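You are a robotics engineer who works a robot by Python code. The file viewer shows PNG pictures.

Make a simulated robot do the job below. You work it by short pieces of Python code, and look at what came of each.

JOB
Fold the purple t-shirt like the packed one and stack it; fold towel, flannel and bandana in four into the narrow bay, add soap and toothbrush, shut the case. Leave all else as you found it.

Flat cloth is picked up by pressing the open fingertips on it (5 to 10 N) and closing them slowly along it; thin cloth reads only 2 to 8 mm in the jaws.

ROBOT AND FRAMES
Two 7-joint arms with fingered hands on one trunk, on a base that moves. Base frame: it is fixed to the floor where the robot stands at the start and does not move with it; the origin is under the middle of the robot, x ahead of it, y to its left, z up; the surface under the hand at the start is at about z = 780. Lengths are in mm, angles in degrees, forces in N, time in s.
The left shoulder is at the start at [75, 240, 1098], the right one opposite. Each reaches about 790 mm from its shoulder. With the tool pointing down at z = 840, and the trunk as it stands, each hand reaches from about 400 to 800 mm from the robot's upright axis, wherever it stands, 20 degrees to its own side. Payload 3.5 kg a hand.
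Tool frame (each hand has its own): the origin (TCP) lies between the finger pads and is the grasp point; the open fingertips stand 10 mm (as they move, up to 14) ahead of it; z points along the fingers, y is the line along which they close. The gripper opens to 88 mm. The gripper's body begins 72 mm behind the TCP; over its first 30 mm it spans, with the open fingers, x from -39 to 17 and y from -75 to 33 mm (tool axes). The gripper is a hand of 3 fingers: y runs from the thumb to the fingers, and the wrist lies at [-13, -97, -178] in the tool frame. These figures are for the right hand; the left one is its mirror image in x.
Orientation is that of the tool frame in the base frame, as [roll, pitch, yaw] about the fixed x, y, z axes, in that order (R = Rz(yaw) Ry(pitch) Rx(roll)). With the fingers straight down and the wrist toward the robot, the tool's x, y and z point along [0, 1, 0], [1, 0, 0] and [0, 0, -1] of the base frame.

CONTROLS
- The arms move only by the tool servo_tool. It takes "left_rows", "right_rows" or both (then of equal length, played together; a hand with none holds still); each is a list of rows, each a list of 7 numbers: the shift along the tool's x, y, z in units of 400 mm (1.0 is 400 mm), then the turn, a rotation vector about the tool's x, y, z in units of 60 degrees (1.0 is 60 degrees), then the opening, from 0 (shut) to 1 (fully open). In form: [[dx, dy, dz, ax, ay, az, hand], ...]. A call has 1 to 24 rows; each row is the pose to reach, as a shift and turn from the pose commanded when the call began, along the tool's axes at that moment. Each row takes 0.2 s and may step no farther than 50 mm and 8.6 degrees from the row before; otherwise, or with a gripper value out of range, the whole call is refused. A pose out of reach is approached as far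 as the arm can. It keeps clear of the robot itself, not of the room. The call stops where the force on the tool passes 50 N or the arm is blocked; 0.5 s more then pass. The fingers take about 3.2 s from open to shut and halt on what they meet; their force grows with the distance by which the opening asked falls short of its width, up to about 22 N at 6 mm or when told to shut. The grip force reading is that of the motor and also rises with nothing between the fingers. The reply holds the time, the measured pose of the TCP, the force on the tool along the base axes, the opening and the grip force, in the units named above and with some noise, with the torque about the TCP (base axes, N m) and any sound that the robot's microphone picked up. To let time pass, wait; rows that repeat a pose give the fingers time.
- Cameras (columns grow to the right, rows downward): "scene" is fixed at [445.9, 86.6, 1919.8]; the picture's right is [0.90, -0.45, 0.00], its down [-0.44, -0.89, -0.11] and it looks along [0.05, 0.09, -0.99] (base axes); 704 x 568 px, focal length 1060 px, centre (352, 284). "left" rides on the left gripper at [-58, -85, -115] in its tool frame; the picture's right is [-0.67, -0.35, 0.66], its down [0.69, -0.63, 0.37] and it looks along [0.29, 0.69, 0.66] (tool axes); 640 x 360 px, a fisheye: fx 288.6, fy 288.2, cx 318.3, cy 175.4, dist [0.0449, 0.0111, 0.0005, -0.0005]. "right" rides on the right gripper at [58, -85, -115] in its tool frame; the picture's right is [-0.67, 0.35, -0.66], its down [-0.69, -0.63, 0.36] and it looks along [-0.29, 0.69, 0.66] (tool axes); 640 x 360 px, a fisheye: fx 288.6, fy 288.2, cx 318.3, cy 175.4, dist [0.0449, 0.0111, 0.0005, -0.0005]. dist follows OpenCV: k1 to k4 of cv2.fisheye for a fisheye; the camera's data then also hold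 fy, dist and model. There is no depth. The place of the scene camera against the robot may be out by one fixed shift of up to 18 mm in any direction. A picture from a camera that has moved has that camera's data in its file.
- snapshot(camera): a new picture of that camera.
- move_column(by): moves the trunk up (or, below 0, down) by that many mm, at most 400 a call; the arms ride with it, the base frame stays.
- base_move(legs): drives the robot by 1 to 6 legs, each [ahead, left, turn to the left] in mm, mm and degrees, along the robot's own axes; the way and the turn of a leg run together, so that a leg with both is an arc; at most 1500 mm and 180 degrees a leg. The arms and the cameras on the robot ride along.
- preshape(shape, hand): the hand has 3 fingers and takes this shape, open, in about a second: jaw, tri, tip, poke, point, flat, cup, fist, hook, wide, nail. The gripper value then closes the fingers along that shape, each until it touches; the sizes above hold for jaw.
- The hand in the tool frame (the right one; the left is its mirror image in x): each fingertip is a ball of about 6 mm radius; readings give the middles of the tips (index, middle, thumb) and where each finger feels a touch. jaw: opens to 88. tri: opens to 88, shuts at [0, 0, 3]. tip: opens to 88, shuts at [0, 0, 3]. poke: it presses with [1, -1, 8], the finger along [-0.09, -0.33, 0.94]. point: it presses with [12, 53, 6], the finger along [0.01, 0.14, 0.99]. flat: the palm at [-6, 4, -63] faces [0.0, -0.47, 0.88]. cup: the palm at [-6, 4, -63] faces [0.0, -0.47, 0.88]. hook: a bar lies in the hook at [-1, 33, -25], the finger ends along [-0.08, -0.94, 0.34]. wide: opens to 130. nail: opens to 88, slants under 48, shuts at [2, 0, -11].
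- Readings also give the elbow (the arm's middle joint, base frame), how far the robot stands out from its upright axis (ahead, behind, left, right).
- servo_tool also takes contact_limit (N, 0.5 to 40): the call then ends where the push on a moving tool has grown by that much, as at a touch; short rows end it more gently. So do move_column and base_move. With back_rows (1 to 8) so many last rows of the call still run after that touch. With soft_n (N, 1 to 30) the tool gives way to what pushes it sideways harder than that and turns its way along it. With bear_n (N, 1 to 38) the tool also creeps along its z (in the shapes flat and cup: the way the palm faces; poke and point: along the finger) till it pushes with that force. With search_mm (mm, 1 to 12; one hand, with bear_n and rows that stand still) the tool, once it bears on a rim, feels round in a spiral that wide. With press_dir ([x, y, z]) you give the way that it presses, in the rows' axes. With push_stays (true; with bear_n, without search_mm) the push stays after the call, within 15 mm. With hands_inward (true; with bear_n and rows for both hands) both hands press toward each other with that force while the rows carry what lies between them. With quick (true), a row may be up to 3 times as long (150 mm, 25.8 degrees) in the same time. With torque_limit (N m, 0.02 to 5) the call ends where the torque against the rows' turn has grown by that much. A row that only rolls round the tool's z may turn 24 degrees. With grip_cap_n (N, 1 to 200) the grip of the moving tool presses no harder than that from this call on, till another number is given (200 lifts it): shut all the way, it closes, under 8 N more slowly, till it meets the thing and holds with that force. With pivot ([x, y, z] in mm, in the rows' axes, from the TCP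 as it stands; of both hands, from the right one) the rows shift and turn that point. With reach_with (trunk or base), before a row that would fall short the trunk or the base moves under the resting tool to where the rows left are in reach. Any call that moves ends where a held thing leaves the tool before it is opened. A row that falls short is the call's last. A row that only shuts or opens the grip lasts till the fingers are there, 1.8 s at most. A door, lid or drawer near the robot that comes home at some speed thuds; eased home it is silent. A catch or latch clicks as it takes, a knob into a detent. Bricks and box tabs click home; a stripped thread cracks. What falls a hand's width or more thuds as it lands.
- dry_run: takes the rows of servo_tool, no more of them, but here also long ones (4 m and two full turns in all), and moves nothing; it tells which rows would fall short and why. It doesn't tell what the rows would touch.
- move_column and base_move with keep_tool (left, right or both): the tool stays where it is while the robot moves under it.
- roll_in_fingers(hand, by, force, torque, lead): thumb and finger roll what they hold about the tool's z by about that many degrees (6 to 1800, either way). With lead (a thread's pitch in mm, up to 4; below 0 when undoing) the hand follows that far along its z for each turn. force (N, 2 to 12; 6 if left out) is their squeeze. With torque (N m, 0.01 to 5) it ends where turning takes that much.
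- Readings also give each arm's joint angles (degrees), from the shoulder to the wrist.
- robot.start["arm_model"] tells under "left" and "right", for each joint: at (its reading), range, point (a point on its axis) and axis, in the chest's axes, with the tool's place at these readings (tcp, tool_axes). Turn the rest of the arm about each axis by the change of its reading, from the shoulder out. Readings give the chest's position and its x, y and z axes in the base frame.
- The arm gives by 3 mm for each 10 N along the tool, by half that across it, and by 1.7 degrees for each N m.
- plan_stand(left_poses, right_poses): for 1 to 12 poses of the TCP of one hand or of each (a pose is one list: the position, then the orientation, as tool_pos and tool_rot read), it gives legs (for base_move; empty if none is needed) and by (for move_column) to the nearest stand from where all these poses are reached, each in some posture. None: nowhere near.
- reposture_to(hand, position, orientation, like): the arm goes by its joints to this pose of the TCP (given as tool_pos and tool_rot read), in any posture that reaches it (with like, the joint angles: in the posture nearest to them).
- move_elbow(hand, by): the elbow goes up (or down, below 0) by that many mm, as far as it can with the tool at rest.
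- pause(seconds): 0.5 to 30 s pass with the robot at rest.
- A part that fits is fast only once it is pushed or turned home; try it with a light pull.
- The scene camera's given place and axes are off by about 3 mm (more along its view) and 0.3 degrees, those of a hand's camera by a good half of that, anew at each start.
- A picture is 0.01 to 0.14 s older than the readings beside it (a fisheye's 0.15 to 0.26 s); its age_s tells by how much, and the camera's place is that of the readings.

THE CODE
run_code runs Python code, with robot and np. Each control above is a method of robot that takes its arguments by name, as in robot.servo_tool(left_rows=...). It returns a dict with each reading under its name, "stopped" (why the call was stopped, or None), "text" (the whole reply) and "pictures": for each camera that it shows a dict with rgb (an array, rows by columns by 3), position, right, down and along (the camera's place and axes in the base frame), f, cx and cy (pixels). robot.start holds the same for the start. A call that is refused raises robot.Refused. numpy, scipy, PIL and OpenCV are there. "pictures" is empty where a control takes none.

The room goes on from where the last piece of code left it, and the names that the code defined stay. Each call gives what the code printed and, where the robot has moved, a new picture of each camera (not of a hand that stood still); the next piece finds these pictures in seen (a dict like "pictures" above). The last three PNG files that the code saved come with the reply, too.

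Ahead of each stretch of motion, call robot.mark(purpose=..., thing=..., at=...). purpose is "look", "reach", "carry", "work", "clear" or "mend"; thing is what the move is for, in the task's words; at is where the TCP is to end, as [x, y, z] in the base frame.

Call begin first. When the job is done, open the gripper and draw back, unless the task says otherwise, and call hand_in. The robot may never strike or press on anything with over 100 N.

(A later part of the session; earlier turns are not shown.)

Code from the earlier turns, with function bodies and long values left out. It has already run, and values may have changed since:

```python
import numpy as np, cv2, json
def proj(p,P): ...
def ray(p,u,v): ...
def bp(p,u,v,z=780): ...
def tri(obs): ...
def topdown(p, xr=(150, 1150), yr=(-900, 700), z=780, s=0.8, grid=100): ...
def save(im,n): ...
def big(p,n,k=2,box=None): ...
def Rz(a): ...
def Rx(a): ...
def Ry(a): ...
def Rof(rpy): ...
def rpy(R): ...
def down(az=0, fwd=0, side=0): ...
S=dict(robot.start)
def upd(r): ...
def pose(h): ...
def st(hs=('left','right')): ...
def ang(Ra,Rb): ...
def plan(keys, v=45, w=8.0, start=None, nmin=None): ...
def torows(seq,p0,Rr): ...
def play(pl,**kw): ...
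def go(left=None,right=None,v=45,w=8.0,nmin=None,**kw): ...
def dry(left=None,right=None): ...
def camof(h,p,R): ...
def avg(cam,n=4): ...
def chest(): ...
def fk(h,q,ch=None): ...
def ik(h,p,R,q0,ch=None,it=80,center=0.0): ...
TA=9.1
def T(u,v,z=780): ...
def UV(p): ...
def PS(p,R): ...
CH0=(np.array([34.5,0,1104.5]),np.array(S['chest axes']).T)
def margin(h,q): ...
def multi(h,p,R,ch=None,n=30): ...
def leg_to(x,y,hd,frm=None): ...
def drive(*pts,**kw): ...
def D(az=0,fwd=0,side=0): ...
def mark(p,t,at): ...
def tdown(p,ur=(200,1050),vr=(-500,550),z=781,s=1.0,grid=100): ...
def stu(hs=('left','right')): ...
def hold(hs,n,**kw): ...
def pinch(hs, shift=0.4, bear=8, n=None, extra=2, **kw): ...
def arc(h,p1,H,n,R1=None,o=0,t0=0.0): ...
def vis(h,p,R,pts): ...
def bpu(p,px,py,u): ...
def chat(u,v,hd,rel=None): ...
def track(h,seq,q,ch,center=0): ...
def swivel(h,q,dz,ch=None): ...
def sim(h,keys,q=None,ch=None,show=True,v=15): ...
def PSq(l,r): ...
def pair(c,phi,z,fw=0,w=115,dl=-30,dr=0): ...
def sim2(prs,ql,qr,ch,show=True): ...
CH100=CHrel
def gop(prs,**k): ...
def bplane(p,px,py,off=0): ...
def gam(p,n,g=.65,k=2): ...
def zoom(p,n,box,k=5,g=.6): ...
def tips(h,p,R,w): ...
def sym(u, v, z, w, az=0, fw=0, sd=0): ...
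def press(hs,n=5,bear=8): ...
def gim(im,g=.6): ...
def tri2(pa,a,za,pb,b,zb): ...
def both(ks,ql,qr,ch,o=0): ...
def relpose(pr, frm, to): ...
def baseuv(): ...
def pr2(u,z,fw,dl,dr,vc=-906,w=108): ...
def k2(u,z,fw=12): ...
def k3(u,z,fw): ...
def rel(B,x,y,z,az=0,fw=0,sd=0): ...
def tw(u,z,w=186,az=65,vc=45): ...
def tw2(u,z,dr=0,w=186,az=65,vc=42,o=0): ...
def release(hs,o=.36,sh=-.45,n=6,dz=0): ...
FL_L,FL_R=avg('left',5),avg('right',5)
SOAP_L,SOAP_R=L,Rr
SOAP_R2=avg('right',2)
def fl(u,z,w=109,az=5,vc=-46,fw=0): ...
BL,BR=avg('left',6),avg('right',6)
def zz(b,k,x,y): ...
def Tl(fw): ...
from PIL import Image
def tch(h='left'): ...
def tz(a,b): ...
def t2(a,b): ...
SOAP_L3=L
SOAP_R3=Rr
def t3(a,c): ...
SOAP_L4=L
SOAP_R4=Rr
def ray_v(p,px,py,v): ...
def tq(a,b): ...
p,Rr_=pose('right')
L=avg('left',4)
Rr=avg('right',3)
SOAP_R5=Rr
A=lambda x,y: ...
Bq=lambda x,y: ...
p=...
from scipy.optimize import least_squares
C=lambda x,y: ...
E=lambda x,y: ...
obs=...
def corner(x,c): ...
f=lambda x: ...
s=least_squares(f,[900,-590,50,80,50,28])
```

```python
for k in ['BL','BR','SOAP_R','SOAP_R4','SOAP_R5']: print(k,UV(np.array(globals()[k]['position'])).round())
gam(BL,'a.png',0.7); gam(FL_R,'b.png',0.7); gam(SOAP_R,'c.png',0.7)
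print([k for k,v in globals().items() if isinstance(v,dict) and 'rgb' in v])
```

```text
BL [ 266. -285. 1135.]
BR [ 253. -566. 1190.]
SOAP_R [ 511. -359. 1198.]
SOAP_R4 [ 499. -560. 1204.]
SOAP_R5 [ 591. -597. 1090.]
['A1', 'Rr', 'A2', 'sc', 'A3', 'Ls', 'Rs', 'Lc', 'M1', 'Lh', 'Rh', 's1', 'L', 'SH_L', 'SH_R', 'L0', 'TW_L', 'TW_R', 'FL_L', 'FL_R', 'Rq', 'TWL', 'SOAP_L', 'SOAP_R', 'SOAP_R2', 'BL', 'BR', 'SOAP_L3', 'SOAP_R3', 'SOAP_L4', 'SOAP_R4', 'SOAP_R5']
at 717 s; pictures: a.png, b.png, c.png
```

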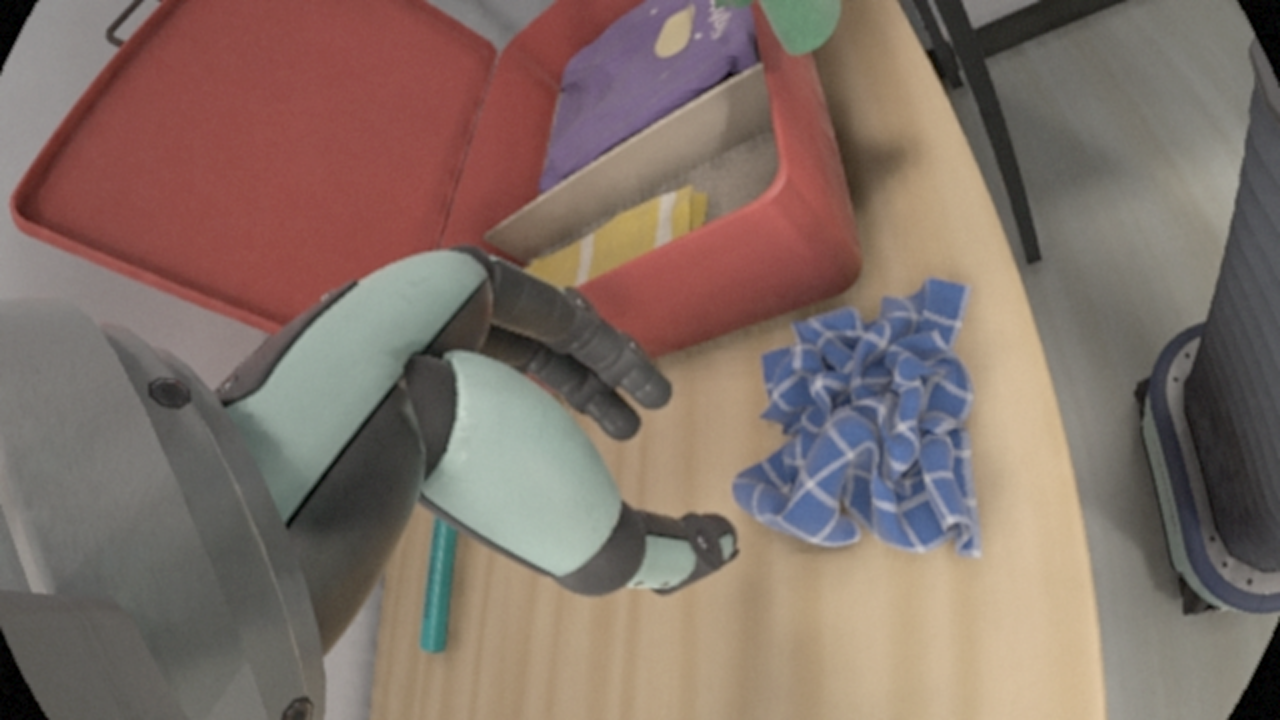

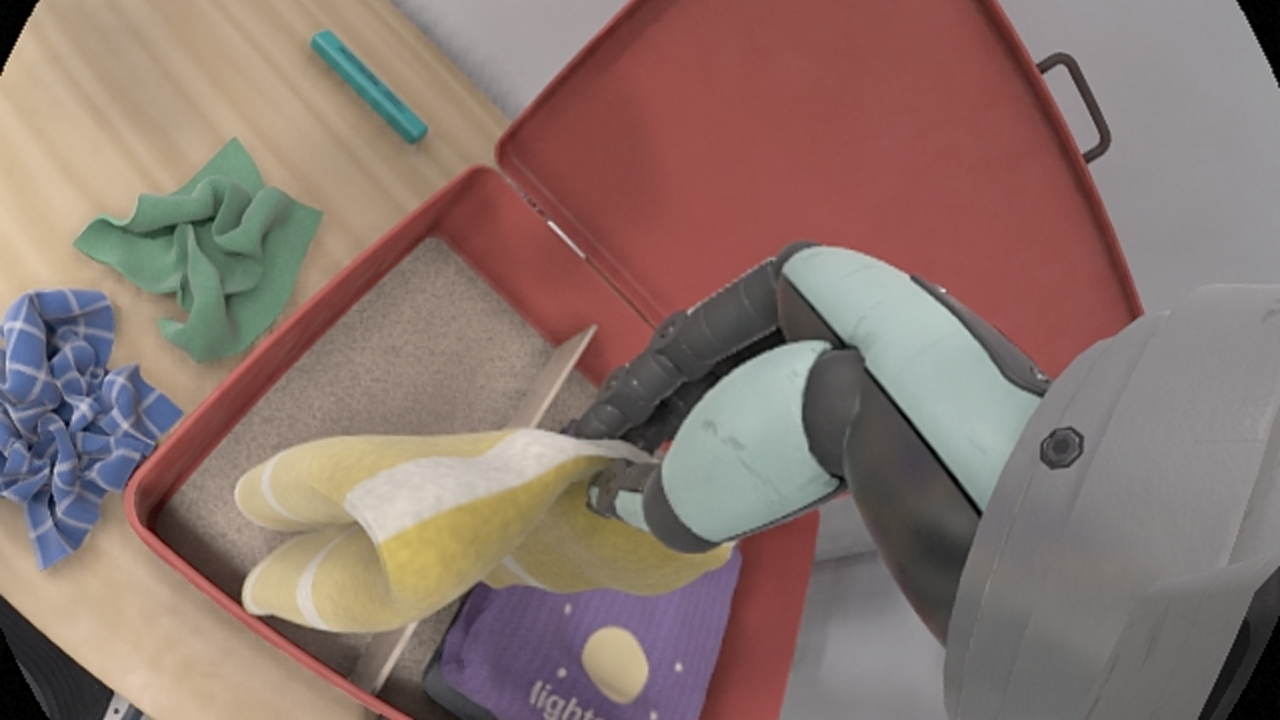

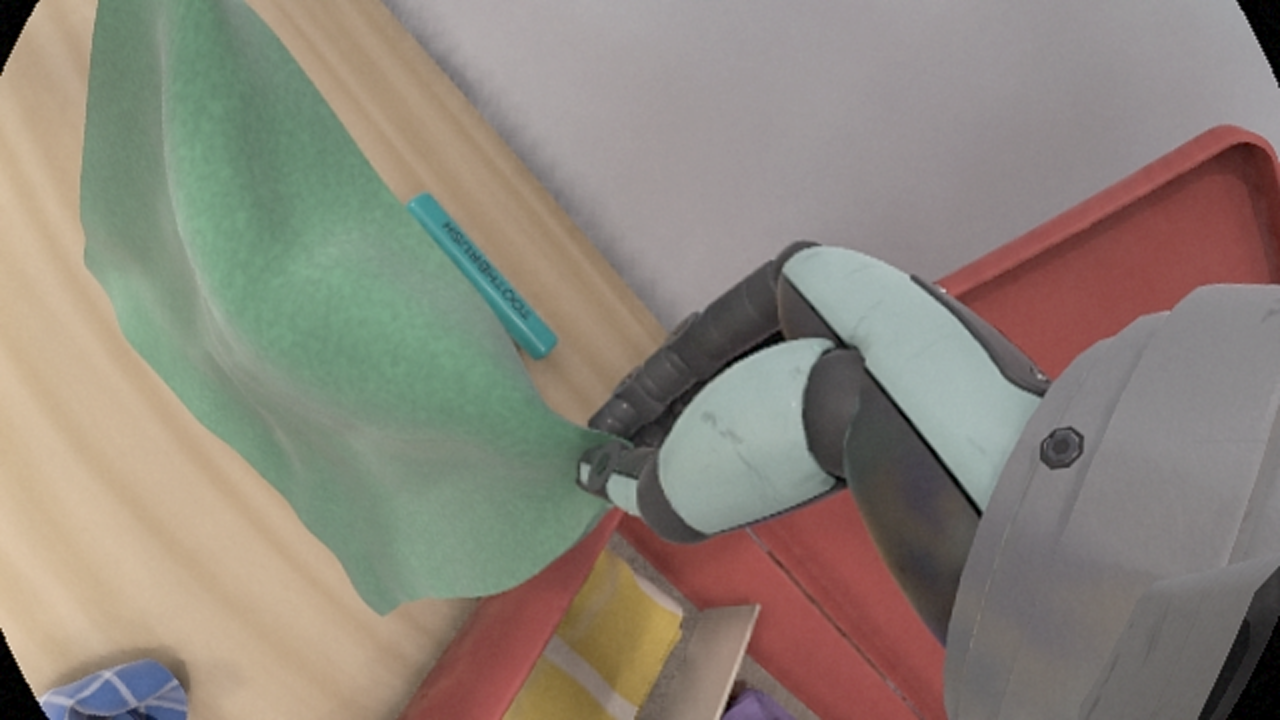

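```python
def tt(*o):
    x=tri([(p,a/2,b/2) for p,a,b in o]); return UV(x[0]).round(),x[1]
print('lid top-left',tt((FL_L,68,180),(BL,17,195),(SOAP_R,1255,140)))
print('handle bar left',tt((FL_L,163,24),(BL,111,36),(FL_R,1065,57)))
print('handle foot left',tt((FL_L,177,33),(BL,123,43),(FL_R,1040,68)))
print('lid low-left',tt((SOAP_L4,560,235),(SOAP_R4,530,135),(FL_R,497,152),(SOAP_R5,512,60)))
print('case rim back-left',tt((SOAP_L4,583,233),(SOAP_R4,505,157),(FL_R,480,167),(SOAP_R5,475,87)))
print('divider top back',tt((FL_L,562,236),(BL,485,236),(FL_R,596,327),(SOAP_R,758,606)))
print('hinge right',tt((FL_L,543,68),(BL,497,55)))
for p,px in [(SOAP_L4,(75,0)),(SOAP_L4,(300,130)),(SOAP_L4,(540,243)),(FL_L,(70,212)),(FL_L,(310,308))]: print('lid back edge',ray_v(p,px[0]/2,px[1]/2,-513))
for p,px in [(SOAP_R,(385,0)),(SOAP_R,(665,330)),(FL_R,(392,0)),(FL_R,(510,120))]: print('wall',UV(bp(p,px[0]/2,px[1]/2,780)).round())
print('tooth left',tt((SOAP_R,418,200),(FL_R,320,37),(SOAP_L3,520,229),(SOAP_R3,850,538)))
print('tooth right',tt((SOAP_R,545,350),(FL_R,418,135),(SOAP_L3,555,131),(SOAP_R3,882,672)))
zoom(SOAP_R5,'a.png',(150,0,230,50),10,0.7); zoom(SOAP_R,'b.png',(190,85,290,190),9,0.7); zoom(FL_R,'c.png',(490,10,580,100),9,0.7)
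```

```text
lid top-left (array([ 847., -538., 1328.]), array([3.4, 4.8, 8.2]))
handle bar left (array([ 852., -760., 1355.]), array([0.8, 2.1, 2.9]))
handle foot left (array([ 847., -755., 1334.]), array([1.1, 1.4, 0.4]))
lid low-left (array([ 792., -520.,  914.]), array([0.5, 2.1, 2. , 0.7]))
case rim back-left (array([ 771., -521.,  906.]), array([1.9, 1.3, 3.3, 1.8]))
divider top back (array([ 780., -722.,  851.]), array([0.2, 0.5, 0.9, 0.9]))
hinge right (array([  800., -1078.,   899.]), array([3.1, 3.1]))
lid back edge [ 845. -513. 1305.]
lid back edge [ 846. -513. 1121.]
lid back edge [ 806. -513.  922.]
lid back edge [ 841. -513. 1311.]
lid back edge [ 819. -513. 1098.]
wall [1026.    2.  780.]
wall [1021. -514.  780.]
wall [1025. -218.  780.]
wall [1021. -471.  780.]
tooth left (array([ 854., -245.,  794.]), array([2.6, 0.8, 1. , 1.4]))
tooth right (array([ 856., -424.,  791.]), array([1. , 0.3, 1.9, 0.9]))
at 717 s; pictures: a.png, b.png, c.png
```

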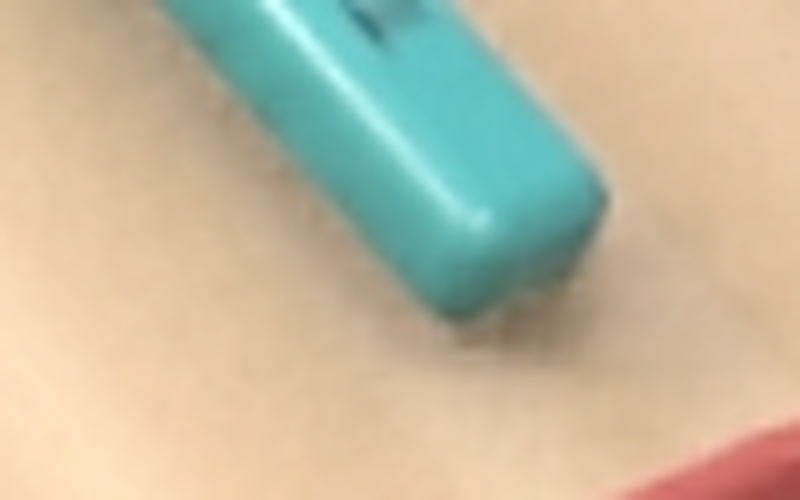

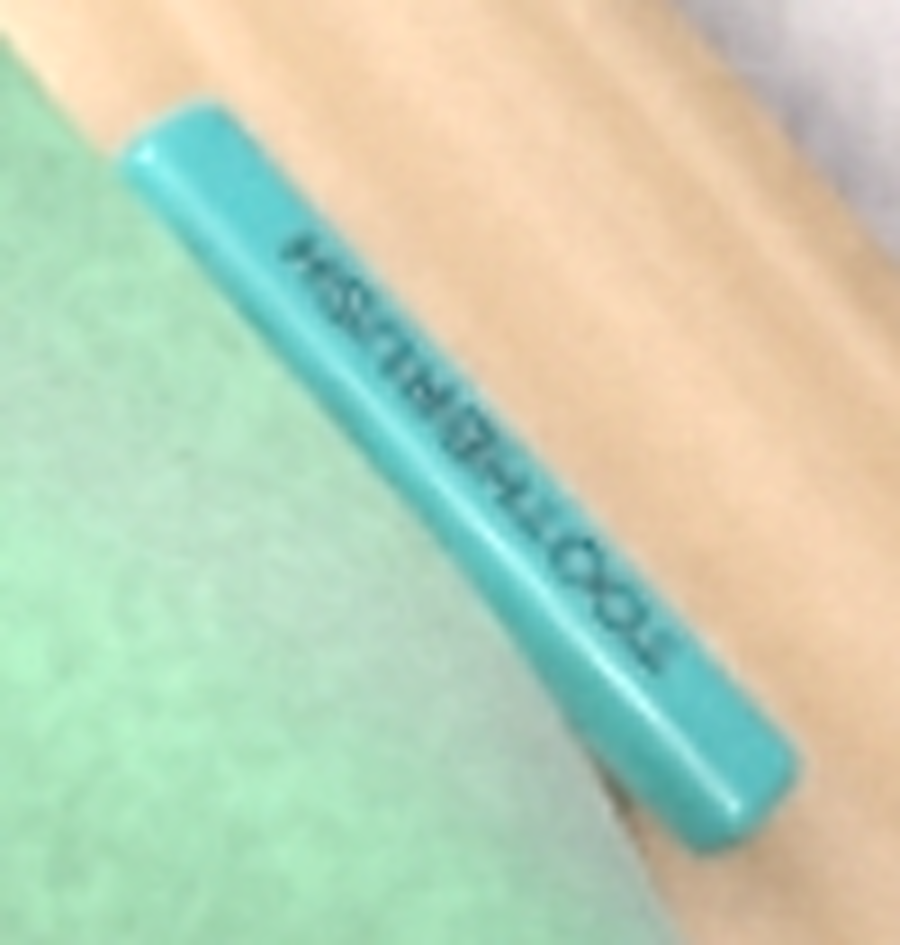

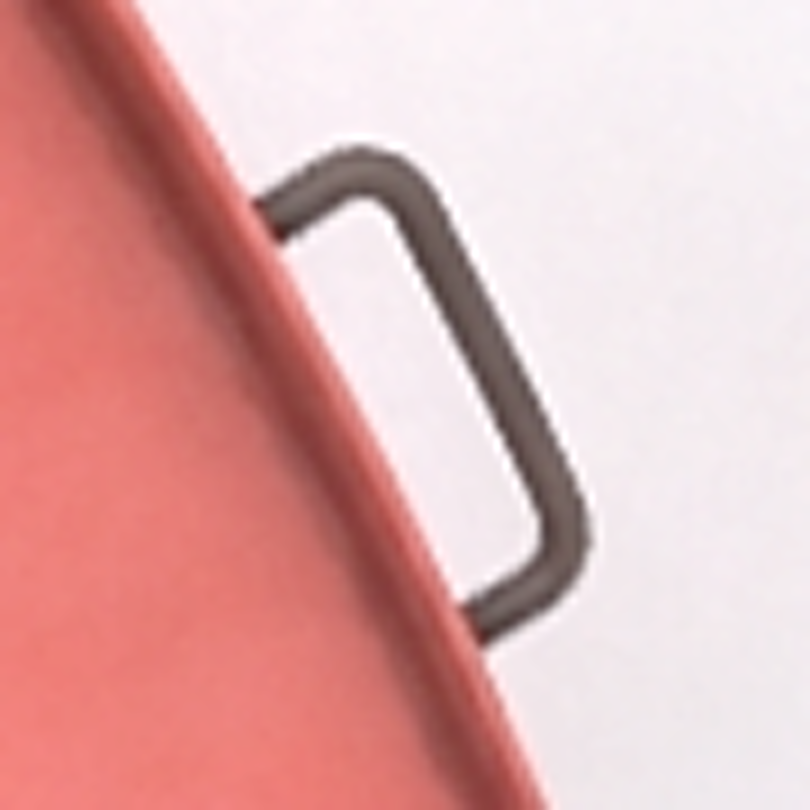

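```python
RT=Rz(TA)
def uvz(P): return np.asarray(P)@RT
def sdbox(Q,lo,hi):
    d=np.maximum(np.array(lo)-Q,Q-np.array(hi)); return np.linalg.norm(np.maximum(d,0),axis=-1)+np.minimum(d.max(-1),0)
HU,HZ=790.,904.
def lidframe(Q,th):
    a=np.radians(th); er=np.array([-np.cos(a),0,np.sin(a)]); en=np.array([np.sin(a),0,np.cos(a)]); d=Q-np.array([HU,0,HZ])
    return np.stack([d@er,Q[...,1],d@en],-1)
def handsph(h,o=.8):
    s=1 if h=='right' else -1; g=6+44*o
    P=[((5,g,2),7),((-9,g,3),7),((0,-g,1),7),((5,g+8,-14),9),((-9,g+8,-14),9),((0,-g-2,-18),10),((6,44+8*o,-40),11),((-12,44+8*o,-40),11),((6,35,-60),12),((-13,35,-60),12),((0,-35-10*o,-40),17),((-3,-42,-65),20),
       ((-5,10,-80),22),((-15,10,-80),22),((-10,-20,-100),28),((-12,-50,-100),28),((-13,-50,-130),38),((58,-85,-115),22),((35,-80,-135),14)]
    return np.array([[s*p[0][0],p[0][1],p[0][2]] for p in P],float),np.array([p[1] for p in P],float)
def clear(h,q,ch,o=.8,th=97.6,extra=(),det=False):
    p,R,pts,ax=fk(h,q,ch); P,r=handsph(h,o); W=p+P@R.T
    A_=[pts[3]]+[pts[3]+(pts[5]-pts[3])*t for t in np.linspace(.15,.85,6)]+[pts[5],pts[6]]+[pts[1]+(pts[3]-pts[1])*t for t in (.4,.7)]
    W=np.vstack([W,A_]); r=np.r_[r,55,[42]*6,52,48,55,55]; Q=uvz(W)
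    d={'lid':sdbox(lidframe(Q,th),(0,-1105,0),(435,-513,24))-r,'case':sdbox(Q,(357,-1105,780),(790,-513,903))-r,'wall':1021-Q[:,0]-r,'table':np.where(np.arange(len(r))<6,99,Q[:,2]-780-r)}
    for n,lo,hi in extra: d[n]=sdbox(Q,lo,hi)-r
    return {k:(round(float(v.min())),int(v.argmin())) for k,v in d.items()}
TB=[('tb',(843,-430,780),(868,-240,798))]
CH180=(np.array([108.,0,888.]),Ry(29.))
print(Ry(21.).round(3))
res=[]
la=np.array([np.cos(np.radians(50.7)),np.sin(np.radians(50.7))])
q00=np.array([100,50,-90,60,120,-50,0.])
for (bu,hd) in [(135,0),(120,-15),(105,-30)]:
  for shv in (-200,-300,-400):
    bv=shv-(240*np.cos(np.radians(hd))+100*np.sin(np.radians(hd)))
    for cn,CH in (('0',CH0),('100',CH100)):
      ch=chat(bu,bv,hd,CH)
      for az in (-39,-50,-60):
        for sd in (-15,-25,-35,-45):
            pos=T(897+8*la[0],-587+8*la[1],796); Rg=D(az,0,sd)
            q,e,_=ik('left',pos,Rg,q00,ch,it=40)
            if e<2:
                c=clear('left',q,ch,.85,extra=TB); res.append((min(v[0] for v in c.values()),bu,round(bv),hd,cn,az,sd,q.round(),c))
res.sort(key=lambda x:-x[0]); print(len(res))
for x in res[:25]: print(x)
```

```text
[[ 0.934  0.     0.358]
 [ 0.     1.     0.   ]
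 [-0.358  0.     0.934]]
26
(25, 105, -458, -30, '100', -39, -45, array([ 90.,  53., -65.,  29., 161., -70.,   2.]), {'lid': (26, 17), 'case': (53, 17), 'wall': (46, 7), 'table': (25, 7), 'tb': (54, 27)})
(25, 105, -558, -30, '100', -39, -45, array([ 80.,  65., -55.,  36., 161., -77.,   1.]), {'lid': (26, 17), 'case': (53, 17), 'wall': (45, 7), 'table': (25, 7), 'tb': (54, 27)})
(23, 105, -558, -30, '100', -50, -35, array([ 89.,  58., -60.,  22., 161., -90.,  -7.]), {'lid': (23, 17), 'case': (53, 17), 'wall': (43, 26), 'table': (31, 7), 'tb': (77, 27)})
(17, 105, -558, -30, '100', -60, -25, array([ 94.,  55., -67.,  18., 161., -94., -17.]), {'lid': (17, 17), 'case': (47, 17), 'wall': (41, 26), 'table': (35, 10), 'tb': (95, 27)})
(8, 120, -606, -15, '100', -39, -35, array([ 97.,  45., -71.,  23., 159., -78.,  -4.]), {'lid': (8, 17), 'case': (39, 17), 'wall': (48, 7), 'table': (31, 7), 'tb': (68, 27)})
(8, 105, -458, -30, '100', -39, -35, array([ 93.,  59., -74.,  41., 153., -60.,   4.]), {'lid': (8, 17), 'case': (39, 17), 'wall': (48, 7), 'table': (31, 7), 'tb': (68, 27)})
(8, 105, -558, -30, '100', -39, -35, array([ 87.,  71., -72.,  48., 160., -64.,  -2.]), {'lid': (8, 17), 'case': (39, 17), 'wall': (48, 7), 'table': (31, 7), 'tb': (68, 27)})
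(5, 105, -458, -30, '100', -50, -25, array([ 97.,  53., -75.,  32., 151., -70.,  -5.]), {'lid': (5, 17), 'case': (36, 17), 'wall': (54, 7), 'table': (35, 10), 'tb': (88, 27)})
(5, 105, -558, -30, '100', -50, -25, array([ 91.,  68., -74.,  43., 157., -72., -10.]), {'lid': (5, 17), 'case': (36, 17), 'wall': (54, 7), 'table': (35, 10), 'tb': (88, 27)})
(-2, 105, -458, -30, '100', -60, -15, array([ 99.,  52., -75.,  31., 148., -73., -14.]), {'lid': (-2, 17), 'case': (28, 17), 'wall': (62, 13), 'table': (38, 10), 'tb': (99, 10)})
(-2, 105, -558, -30, '100', -60, -15, array([ 93.,  68., -75.,  44., 152., -73., -18.]), {'lid': (-2, 17), 'case': (29, 17), 'wall': (61, 13), 'table': (38, 10), 'tb': (99, 10)})
(-6, 120, -506, -15, '100', -39, -25, array([103.,  35., -77.,  25., 145., -64.,   1.]), {'lid': (-6, 17), 'case': (26, 17), 'wall': (51, 7), 'table': (35, 10), 'tb': (82, 27)})
(-6, 120, -606, -15, '100', -39, -25, array([ 98.,  52., -76.,  40., 147., -65.,  -1.]), {'lid': (-6, 17), 'case': (27, 17), 'wall': (51, 7), 'table': (35, 10), 'tb': (83, 27)})
(-6, 105, -358, -30, '100', -39, -25, array([102.,  38., -79.,  20., 142., -60.,   7.]), {'lid': (-6, 17), 'case': (26, 17), 'wall': (51, 7), 'table': (35, 10), 'tb': (83, 27)})
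(-6, 105, -458, -30, '100', -39, -25, array([ 97.,  62., -81.,  50., 141., -53.,   9.]), {'lid': (-6, 17), 'case': (27, 17), 'wall': (51, 7), 'table': (35, 10), 'tb': (83, 27)})
(-6, 105, -558, -30, '100', -39, -25, array([ 91.,  75., -78.,  58., 148., -55.,   1.]), {'lid': (-6, 17), 'case': (27, 17), 'wall': (51, 7), 'table': (35, 10), 'tb': (83, 27)})
(-11, 120, -606, -15, '100', -50, -15, array([100.,  49., -77.,  37., 145., -69., -11.]), {'lid': (-11, 17), 'case': (20, 17), 'wall': (59, 7), 'table': (38, 10), 'tb': (98, 27)})
(-12, 105, -458, -30, '100', -50, -15, array([ 99.,  59., -81.,  46., 139., -59.,  -1.]), {'lid': (-12, 17), 'case': (20, 17), 'wall': (59, 7), 'table': (38, 10), 'tb': (98, 27)})
(-12, 105, -558, -30, '100', -50, -15, array([ 94.,  73., -79.,  56., 145., -60.,  -7.]), {'lid': (-12, 17), 'case': (20, 17), 'wall': (59, 7), 'table': (38, 10), 'tb': (98, 27)})
(-13, 120, -506, -15, '100', -50, -15, array([106.,  27., -76.,  11., 145., -73., -13.]), {'lid': (-13, 17), 'case': (18, 17), 'wall': (60, 7), 'table': (38, 10), 'tb': (97, 27)})
(-19, 120, -506, -15, '100', -39, -15, array([106.,  40., -84.,  38., 133., -56.,   8.]), {'lid': (-19, 17), 'case': (13, 17), 'wall': (55, 7), 'table': (38, 10), 'tb': (97, 27)})
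(-19, 120, -606, -15, '100', -39, -15, array([102.,  55., -82.,  51., 135., -56.,   4.]), {'lid': (-19, 17), 'case': (13, 17), 'wall': (55, 7), 'table': (38, 10), 'tb': (97, 27)})
(-19, 105, -358, -30, '100', -39, -15, array([105.,  42., -87.,  32., 131., -54.,  16.]), {'lid': (-19, 17), 'case': (13, 17), 'wall': (55, 7), 'table': (38, 10), 'tb': (97, 27)})
(-19, 105, -458, -30, '100', -39, -15, array([102.,  63., -88.,  57., 129., -48.,  16.]), {'lid': (-19, 17), 'case': (13, 17), 'wall': (55, 7), 'table': (38, 10), 'tb': (97, 27)})
(-19, 105, -558, -30, '100', -39, -15, array([ 97.,  77., -85.,  65., 134., -49.,   8.]), {'lid': (-19, 17), 'case': (13, 17), 'wall': (55, 7), 'table': (38, 10), 'tb': (97, 27)})
at 717 s; pictures: none, as the robot has not moved
```

```python
def CHc(c):
    pitch=11.2+(-c)*0.098; hz=850+c*1.03
    return (np.array([-16+259*np.sin(np.radians(pitch)),0,hz+259*np.cos(np.radians(pitch))]),Ry(pitch))
print(CHc(0)[0],CHc(-100)[0])
res=[]
for (bu,hd) in [(105,-30),(100,-35),(90,-40)]:
  for shv in (-280,-340,-400):
    bv=shv-(240*np.cos(np.radians(hd))+100*np.sin(np.radians(hd)))
    for cn in (-60,-100,-140):
      ch=chat(bu,bv,hd,CHc(cn))
      for az,sd in [(-39,-42),(-45,-40)]:
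            pos=T(897+8*la[0],-587+8*la[1],796); Rg=D(az,0,sd)
            q,e,_=ik('left',pos,Rg,q00,ch,it=60,center=.3)
            if e<2:
                c=clear('left',q,ch,.85,extra=TB); res.append((min(v[0] for v in c.values()),bu,round(bv),hd,cn,az,sd,q.round(),round(margin('left',q))))
for x in res: print(x)
r=robot.plan_stand(left_poses=[PS(T(902,-581,796),D(-41,0,-42)),PS(T(880,-470,880),D(-41,0,-42)),PS(T(855,-335,792),D(0))]); print(r['text'])
```

```text
[  34.30669697    0.         1104.06738524] [ 76.81729893   0.         988.79733046]
(20, 105, -438, -30, -100, -39, -42, array([ 89.,  50., -52.,  28., 144., -71.,   6.]), 20)
(20, 105, -438, -30, -140, -39, -42, array([ 93.,  61., -57.,  45., 145., -68.,  15.]), 19)
(26, 105, -438, -30, -140, -45, -40, array([ 96.,  56., -54.,  34., 147., -78.,  10.]), 17)
(20, 105, -498, -30, -100, -39, -42, array([ 83.,  59., -52.,  37., 149., -72.,   5.]), 15)
(26, 105, -498, -30, -100, -45, -40, array([ 89.,  52., -48.,  20., 148., -85.,  -0.]), 16)
(20, 105, -498, -30, -140, -39, -42, array([ 89.,  69., -56.,  50., 150., -70.,  12.]), 14)
(26, 105, -498, -30, -140, -45, -40, array([ 91.,  65., -53.,  41., 151., -80.,   9.]), 13)
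(20, 105, -558, -30, -100, -39, -42, array([ 77.,  65., -46.,  39., 151., -77.,   4.]), 13)
(26, 105, -558, -30, -100, -45, -40, array([ 83.,  59., -43.,  26., 150., -90.,  -0.]), 14)
(20, 105, -558, -30, -140, -39, -42, array([ 82.,  74., -49.,  51., 153., -75.,  10.]), 11)
(26, 105, -558, -30, -140, -45, -40, array([ 85.,  70., -46.,  42., 153., -86.,   8.]), 11)
(20, 100, -419, -35, -100, -39, -42, array([ 84.,  57., -53.,  35., 146., -68.,   7.]), 18)
(25, 100, -419, -35, -100, -45, -40, array([ 90.,  45., -16.,  13., 116., -87.,   2.]), 11)
(20, 100, -419, -35, -140, -39, -42, array([ 90.,  68., -57.,  48., 146., -65.,  15.]), 18)
(26, 100, -419, -35, -140, -45, -40, array([ 93.,  63., -55.,  39., 148., -76.,  10.]), 16)
(19, 100, -479, -35, -60, -39, -42, array([ 78.,  46., -11.,  13., 117., -83.,  -3.]), 11)
(20, 100, -479, -35, -100, -39, -42, array([ 79.,  66., -51.,  42., 151., -69.,   5.]), 13)
(26, 100, -479, -35, -100, -45, -40, array([ 83.,  60., -47.,  29., 150., -81.,   2.]), 14)
(20, 100, -479, -35, -140, -39, -42, array([ 85.,  76., -55.,  53., 153., -67.,  11.]), 11)
(26, 100, -479, -35, -140, -45, -40, array([ 86.,  71., -51.,  45., 152., -78.,   9.]), 12)
(20, 100, -539, -35, -60, -39, -42, array([ 73.,  57., -39.,  21., 149., -82.,  -5.]), 15)
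(20, 100, -539, -35, -100, -39, -42, array([ 71.,  71., -43.,  43., 152., -75.,   4.]), 12)
(26, 100, -539, -35, -100, -45, -40, array([ 76.,  66., -42.,  32., 152., -86.,   1.]), 12)
(20, 100, -539, -35, -140, -39, -42, array([ 75.,  80., -45.,  53., 155., -74.,  10.]), 9)
(26, 100, -539, -35, -140, -45, -40, array([ 79.,  76., -43.,  46., 154., -84.,   8.]), 10)
(20, 90, -400, -40, -100, -39, -42, array([ 82.,  62., -52.,  34., 148., -68.,   6.]), 16)
(24, 90, -400, -40, -100, -45, -40, array([ 87.,  50., -15.,  12., 117., -87.,   1.]), 10)
(20, 90, -400, -40, -140, -39, -42, array([ 87.,  73., -56.,  48., 149., -65.,  14.]), 15)
(26, 90, -400, -40, -140, -45, -40, array([ 90.,  68., -54.,  37., 150., -76.,   9.]), 14)
(19, 90, -460, -40, -60, -39, -42, array([ 75.,  51.,  -8.,  12., 117., -83.,  -3.]), 10)
(20, 90, -460, -40, -100, -39, -42, array([ 74.,  70., -47.,  41., 151., -70.,   5.]), 13)
(26, 90, -460, -40, -100, -45, -40, array([ 79.,  64., -44.,  28., 150., -82.,   1.]), 14)
(20, 90, -460, -40, -140, -39, -42, array([ 79.,  80., -50.,  52., 153., -68.,  11.]), 11)
(26, 90, -460, -40, -140, -45, -40, array([ 82.,  75., -46.,  43., 152., -79.,   9.]), 12)
(20, 90, -520, -40, -60, -39, -42, array([ 69.,  61., -37.,  20., 150., -82.,  -5.]), 14)
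(20, 90, -520, -40, -100, -39, -42, array([ 66.,  74., -38.,  42., 152., -75.,   4.]), 12)
(26, 90, -520, -40, -100, -45, -40, array([ 72.,  69., -37.,  31., 151., -87.,   1.]), 13)
(20, 90, -520, -40, -140, -39, -42, array([ 68.,  83., -38.,  52., 155., -75.,  10.]), 9)
(26, 90, -520, -40, -140, -45, -40, array([ 73.,  79., -37.,  44., 155., -85.,   8.]), 9)
legs: [[75.0, 75.0, 0.0], [0.0, 0.0, -60.0]]
by: -100.0
at 717 s; pictures: scene
```

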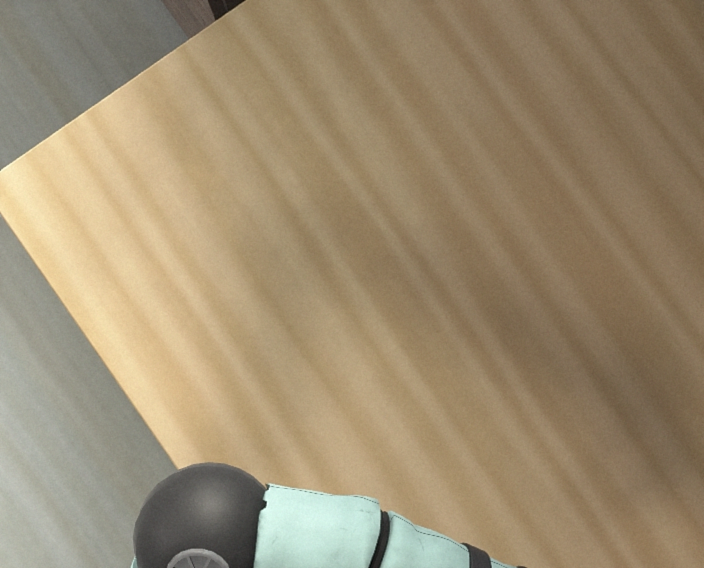

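```python
B=baseuv(); B1=(103,-470,-32); COL=-110
def torel(Bf,pos,Rm,Bn,dz=0):
    # the pose that, held at stand Bn, becomes (pos,Rm) at stand Bf
    Rr_=Rz(Bn[2]-Bf[2]); return T(Bn[0],Bn[1],0)+Rr_@(pos-T(Bf[0],Bf[1],0))+np.array([0,0,dz]),Rr_@Rm
Rg=D(-41,0,-42)
preL=torel(B1,T(840,-400,905),D(-45,0,-30),B,-COL); preR=torel(B1,T(410,-900,1030),D(0,-8),B,-COL)
print(UV(preL[0]),UV(preR[0]))
ql=sim('left',[preL+(.85,)]); qr=sim('right',[(T(640,-650,1060),D(10,-8),.35),preR+(.4,)])
ch1=chat(*B1,CHc(COL))
def simc(h,keys,q,ch,o=.85,extra=(),th=97.6):
    for kk in keys:
        p0,R0_,_,_=fk(h,q,ch); pl=plan({h:[kk]},v=15,w=4,start={h:(p0,R0_,1)}); t=track(h,pl[h],q,ch,center=.2); q=t[-1][0]
        cs=[clear(h,a[0],ch,o,th,extra) for a in t]; c={k:min(x[k] for x in cs) for k in cs[0]}
        print(' ',UV(kk[0]).round(),q.round(),'err',round(max(a[1] for a in t)),c)
    return q
ql,e,_=ik('left',T(840,-400,905),D(-45,0,-30),ql,ch1); print(ql.round(),e)
qr,e,pp=ik('right',T(410,-900,1030),D(0,-8),qr,ch1); print(qr.round(),e,UV(pp[3]),clear('right',qr,ch1))
q=simc('left',[(T(885,-480,865),Rg,.85),(T(902,-575,835),Rg,.85),(T(902,-581,796),Rg,.85),(T(903,-578,830),Rg,.85),(T(880,-430,870),Rg,.85),(T(700,-400,960),D(-60,0,-42),.6),(T(520,-630,965),D(-80,0,-42),.6),(T(480,-635,840),D(-80,0,-42),.6)],ql,ch1,extra=TB)
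```

```text
[ 615.1   25.9 1015. ] [ 510.9 -625.3 1140. ]
  left [ 615.   26. 1015.] q [ 80.  86. -66.  58. 161. -79.   3.] err 0 elb [ 266.   76. 1148.] minz 1149 wr [ 544.  146. 1163.]
  right [ 640. -650. 1060.] q [106.  67. -75.  85. 116. -87.  58.] err 0 elb [ 342. -840. 1201.] minz 1167 wr [ 572. -675. 1250.]
  right [ 511. -625. 1140.] q [114.  81. -68. 106. 135. -96.  52.] err 0 elb [ 281. -880. 1235.] minz 1204 wr [ 457. -674. 1329.]
[ 78.  99. -53.  71. 161. -78.   7.] 0.17321248574644715
[ 127.   87.  -64.  112.  141. -103.   60.] 0.0017577219343671206 [   99.4 -1020.6  1102.8] {'lid': (332, 7), 'case': (111, 1), 'wall': (545, 7), 'table': (99, 0)}
  [ 885. -480.  865.] [ 69.  68. -14.  52. 135. -94.  24.] err 0 {'lid': (74, 2), 'case': (80, 2), 'wall': (63, 7), 'table': (89, 19), 'tb': (63, 2)}
  [ 902. -575.  835.] [ 80.  49.   0.  39. 109. -97.  23.] err 0 {'lid': (21, 17), 'case': (65, 2), 'wall': (46, 7), 'table': (66, 7), 'tb': (64, 2)}
  [ 902. -581.  796.] [ 78.  44.   7.  36. 102. -96.  18.] err 0 {'lid': (21, 17), 'case': (51, 17), 'wall': (46, 7), 'table': (27, 7), 'tb': (60, 27)}
  [ 903. -578.  830.] [  80.   45.   11.   38.  100. -101.   23.] err 0 {'lid': (21, 17), 'case': (55, 17), 'wall': (45, 7), 'table': (38, 7), 'tb': (69, 27)}
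  [ 880. -430.  870.] [  65.   59.   18.   52.  122. -118.   35.] err 0 {'lid': (26, 17), 'case': (66, 2), 'wall': (47, 7), 'table': (47, 19), 'tb': (55, 2)}
  [ 700. -400.  960.] [  37.   74.   29.   92.  161. -123.   55.] err 2 {'lid': (54, 0), 'case': (60, 0), 'wall': (81, 13), 'table': (50, 19), 'tb': (71, 2)}
  [ 520. -630.  965.] [ 76.  66. -20. 118. 141. -86.  61.] err 0 {'lid': (76, 7), 'case': (43, 1), 'wall': (214, 26), 'table': (74, 19), 'tb': (192, 19)}
  [ 480. -635.  840.] [ 60.  63. -27. 129. 119. -71.  53.] err 0 {'lid': (134, 26), 'case': (-68, 0), 'wall': (332, 19), 'table': (33, 19), 'tb': (185, 19)}
at 717 s; pictures: none, as the robot has not moved
```

```python
preL=torel(B1,T(830,-390,915),D(-45,0,-18),B,-COL); preR=torel(B1,T(430,-900,1020),D(-5,-10),B,-COL)
mark('reach','soap',T(830,-390,915))
ql=sim('left',[preL+(.85,)]); qr=sim('right',[preR+(.4,)])
r=go(left=[preL+(.85,)],right=[preR+(.4,)]); stu()
r=drive(B1); stu(); print(r['text'][-300:])
```

```text
left [ 601.   29. 1025.] q [104.  94. -98.  72. 156. -66.  -1.] err 0 elb [ 238.   78. 1198.] minz 1198 wr [ 522.  117. 1190.]
  right [ 528. -615. 1130.] q [115.  77. -72. 103. 133. -97.  57.] err 0 elb [ 298. -865. 1237.] minz 1167 wr [ 476. -655. 1322.]
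t 719.4 stopped None
  left uvz [ 601.8   29.1 1025. ] az -13.4 z [-0.02 -0.31 -0.95] F [-1.0, -2.5, 2.3] w 76.5 g 0.0 q [104  94 -98  73 155 -66  -1] elb [ 234.   81. 1200.]
  right uvz [ 528.1 -615.3 1130.2] az 26.7 z [-0.15 -0.11 -0.98] F [1.1, -1.8, 1.4] w 35.0 g 0.1 q [115  77 -71 103 134 -98  58] elb [ 296. -865. 1238.]
base uv [ 108.2 -469.4] -31.0 None
t 721.7 stopped None
  left uvz [ 830.8 -373.6 1024.2] az -43.8 z [-0.18 -0.26 -0.95] F [-4.0, -2.3, 2.9] w 76.5 g 0.1 q [104  94 -98  73 156 -66  -1] elb [ 539. -143. 1199.]
  right uvz [ 441.2 -892.3 1129.6] az -3.6 z [-0.18 -0.02 -0.98] F [0.7, -1.1, 1.0] w 35.0 g 0.2 q [115  77 -71 103 134 -98  58] elb [ 114. -990. 1238.]
.0, -959.0, 1238.0]
trunk travel left (down, up): [-182.0, 272.0]
robot x, y, heading: [181.1, -446.4, -21.9]
stands out: [640.0, 250.0, 590.0, 510.0]
chest position: [211.9, -458.5, 1102.6]
chest axes: [[0.9109, -0.3617, -0.1987], [0.369, 0.9294, -0.0005], [0.1849, -0.0729, 0.9801]]
stops so far: 1
at 722 s; pictures: scene, right, left
```

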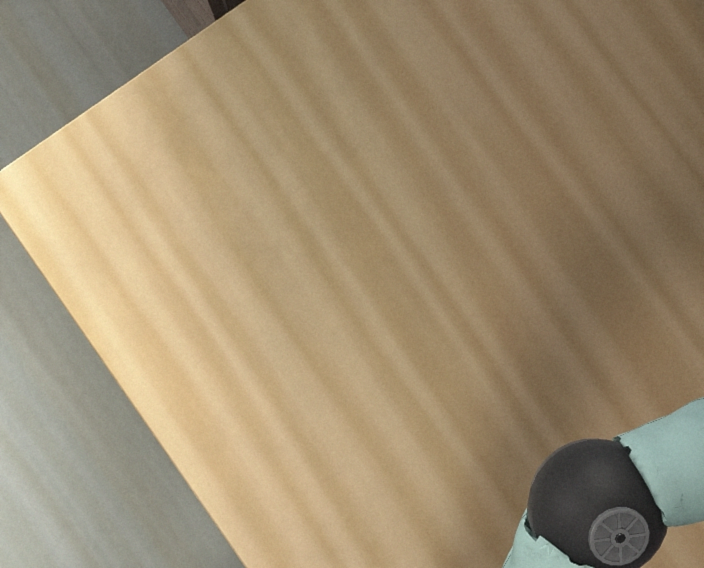

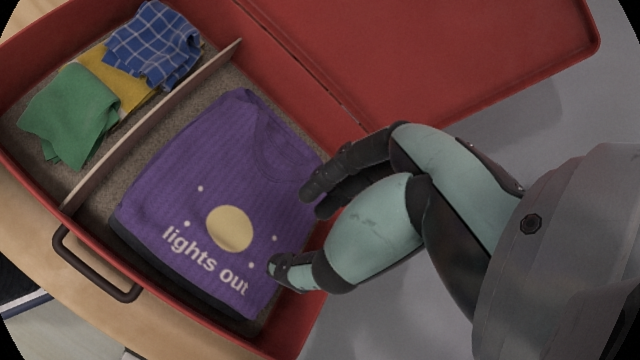

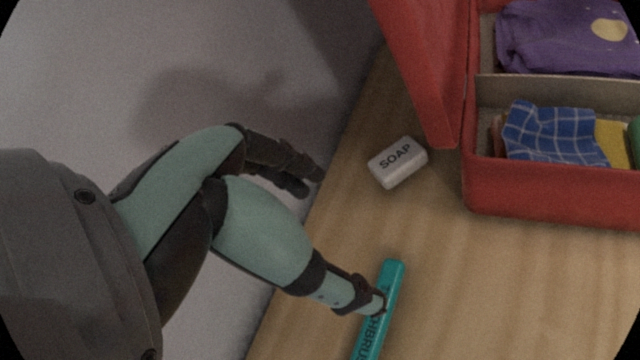

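```python
SL5=avg('left',5); SR6=avg('right',4)
r=upd(robot.move_column(by=COL)); stu(); print(r['stopped'],S['chest position'],S['trunk travel left (down, up)'])
SL6=avg('left',5); SR7=avg('right',4)
zoom(SL5,'a.png',(350,115,450,205),9,0.6); gam(SL6,'L.png',0.6); gam(SR6,'R.png',0.65)
```

```text
t 723.6 stopped None
  left uvz [ 829.3 -372.1  916.8] az -43.7 z [-0.18 -0.25 -0.95] F [-3.1, -3.3, 3.8] w 76.5 g 0.1 q [ 72 108 -46  84 150 -72  10] elb [ 547. -126. 1053.]
  right uvz [ 439.  -890.4 1022.1] az -3.7 z [-0.18 -0.02 -0.98] F [-0.3, -0.7, 0.7] w 35.0 g 0.0 q [ 125   84  -61  111  142 -109   70] elb [  141. -1022.  1098.]
None [261.4, -477.9, 974.9] [-72.0, 382.0]
at 724 s; pictures: scene, right, left, a.png, L.png, R.png
```

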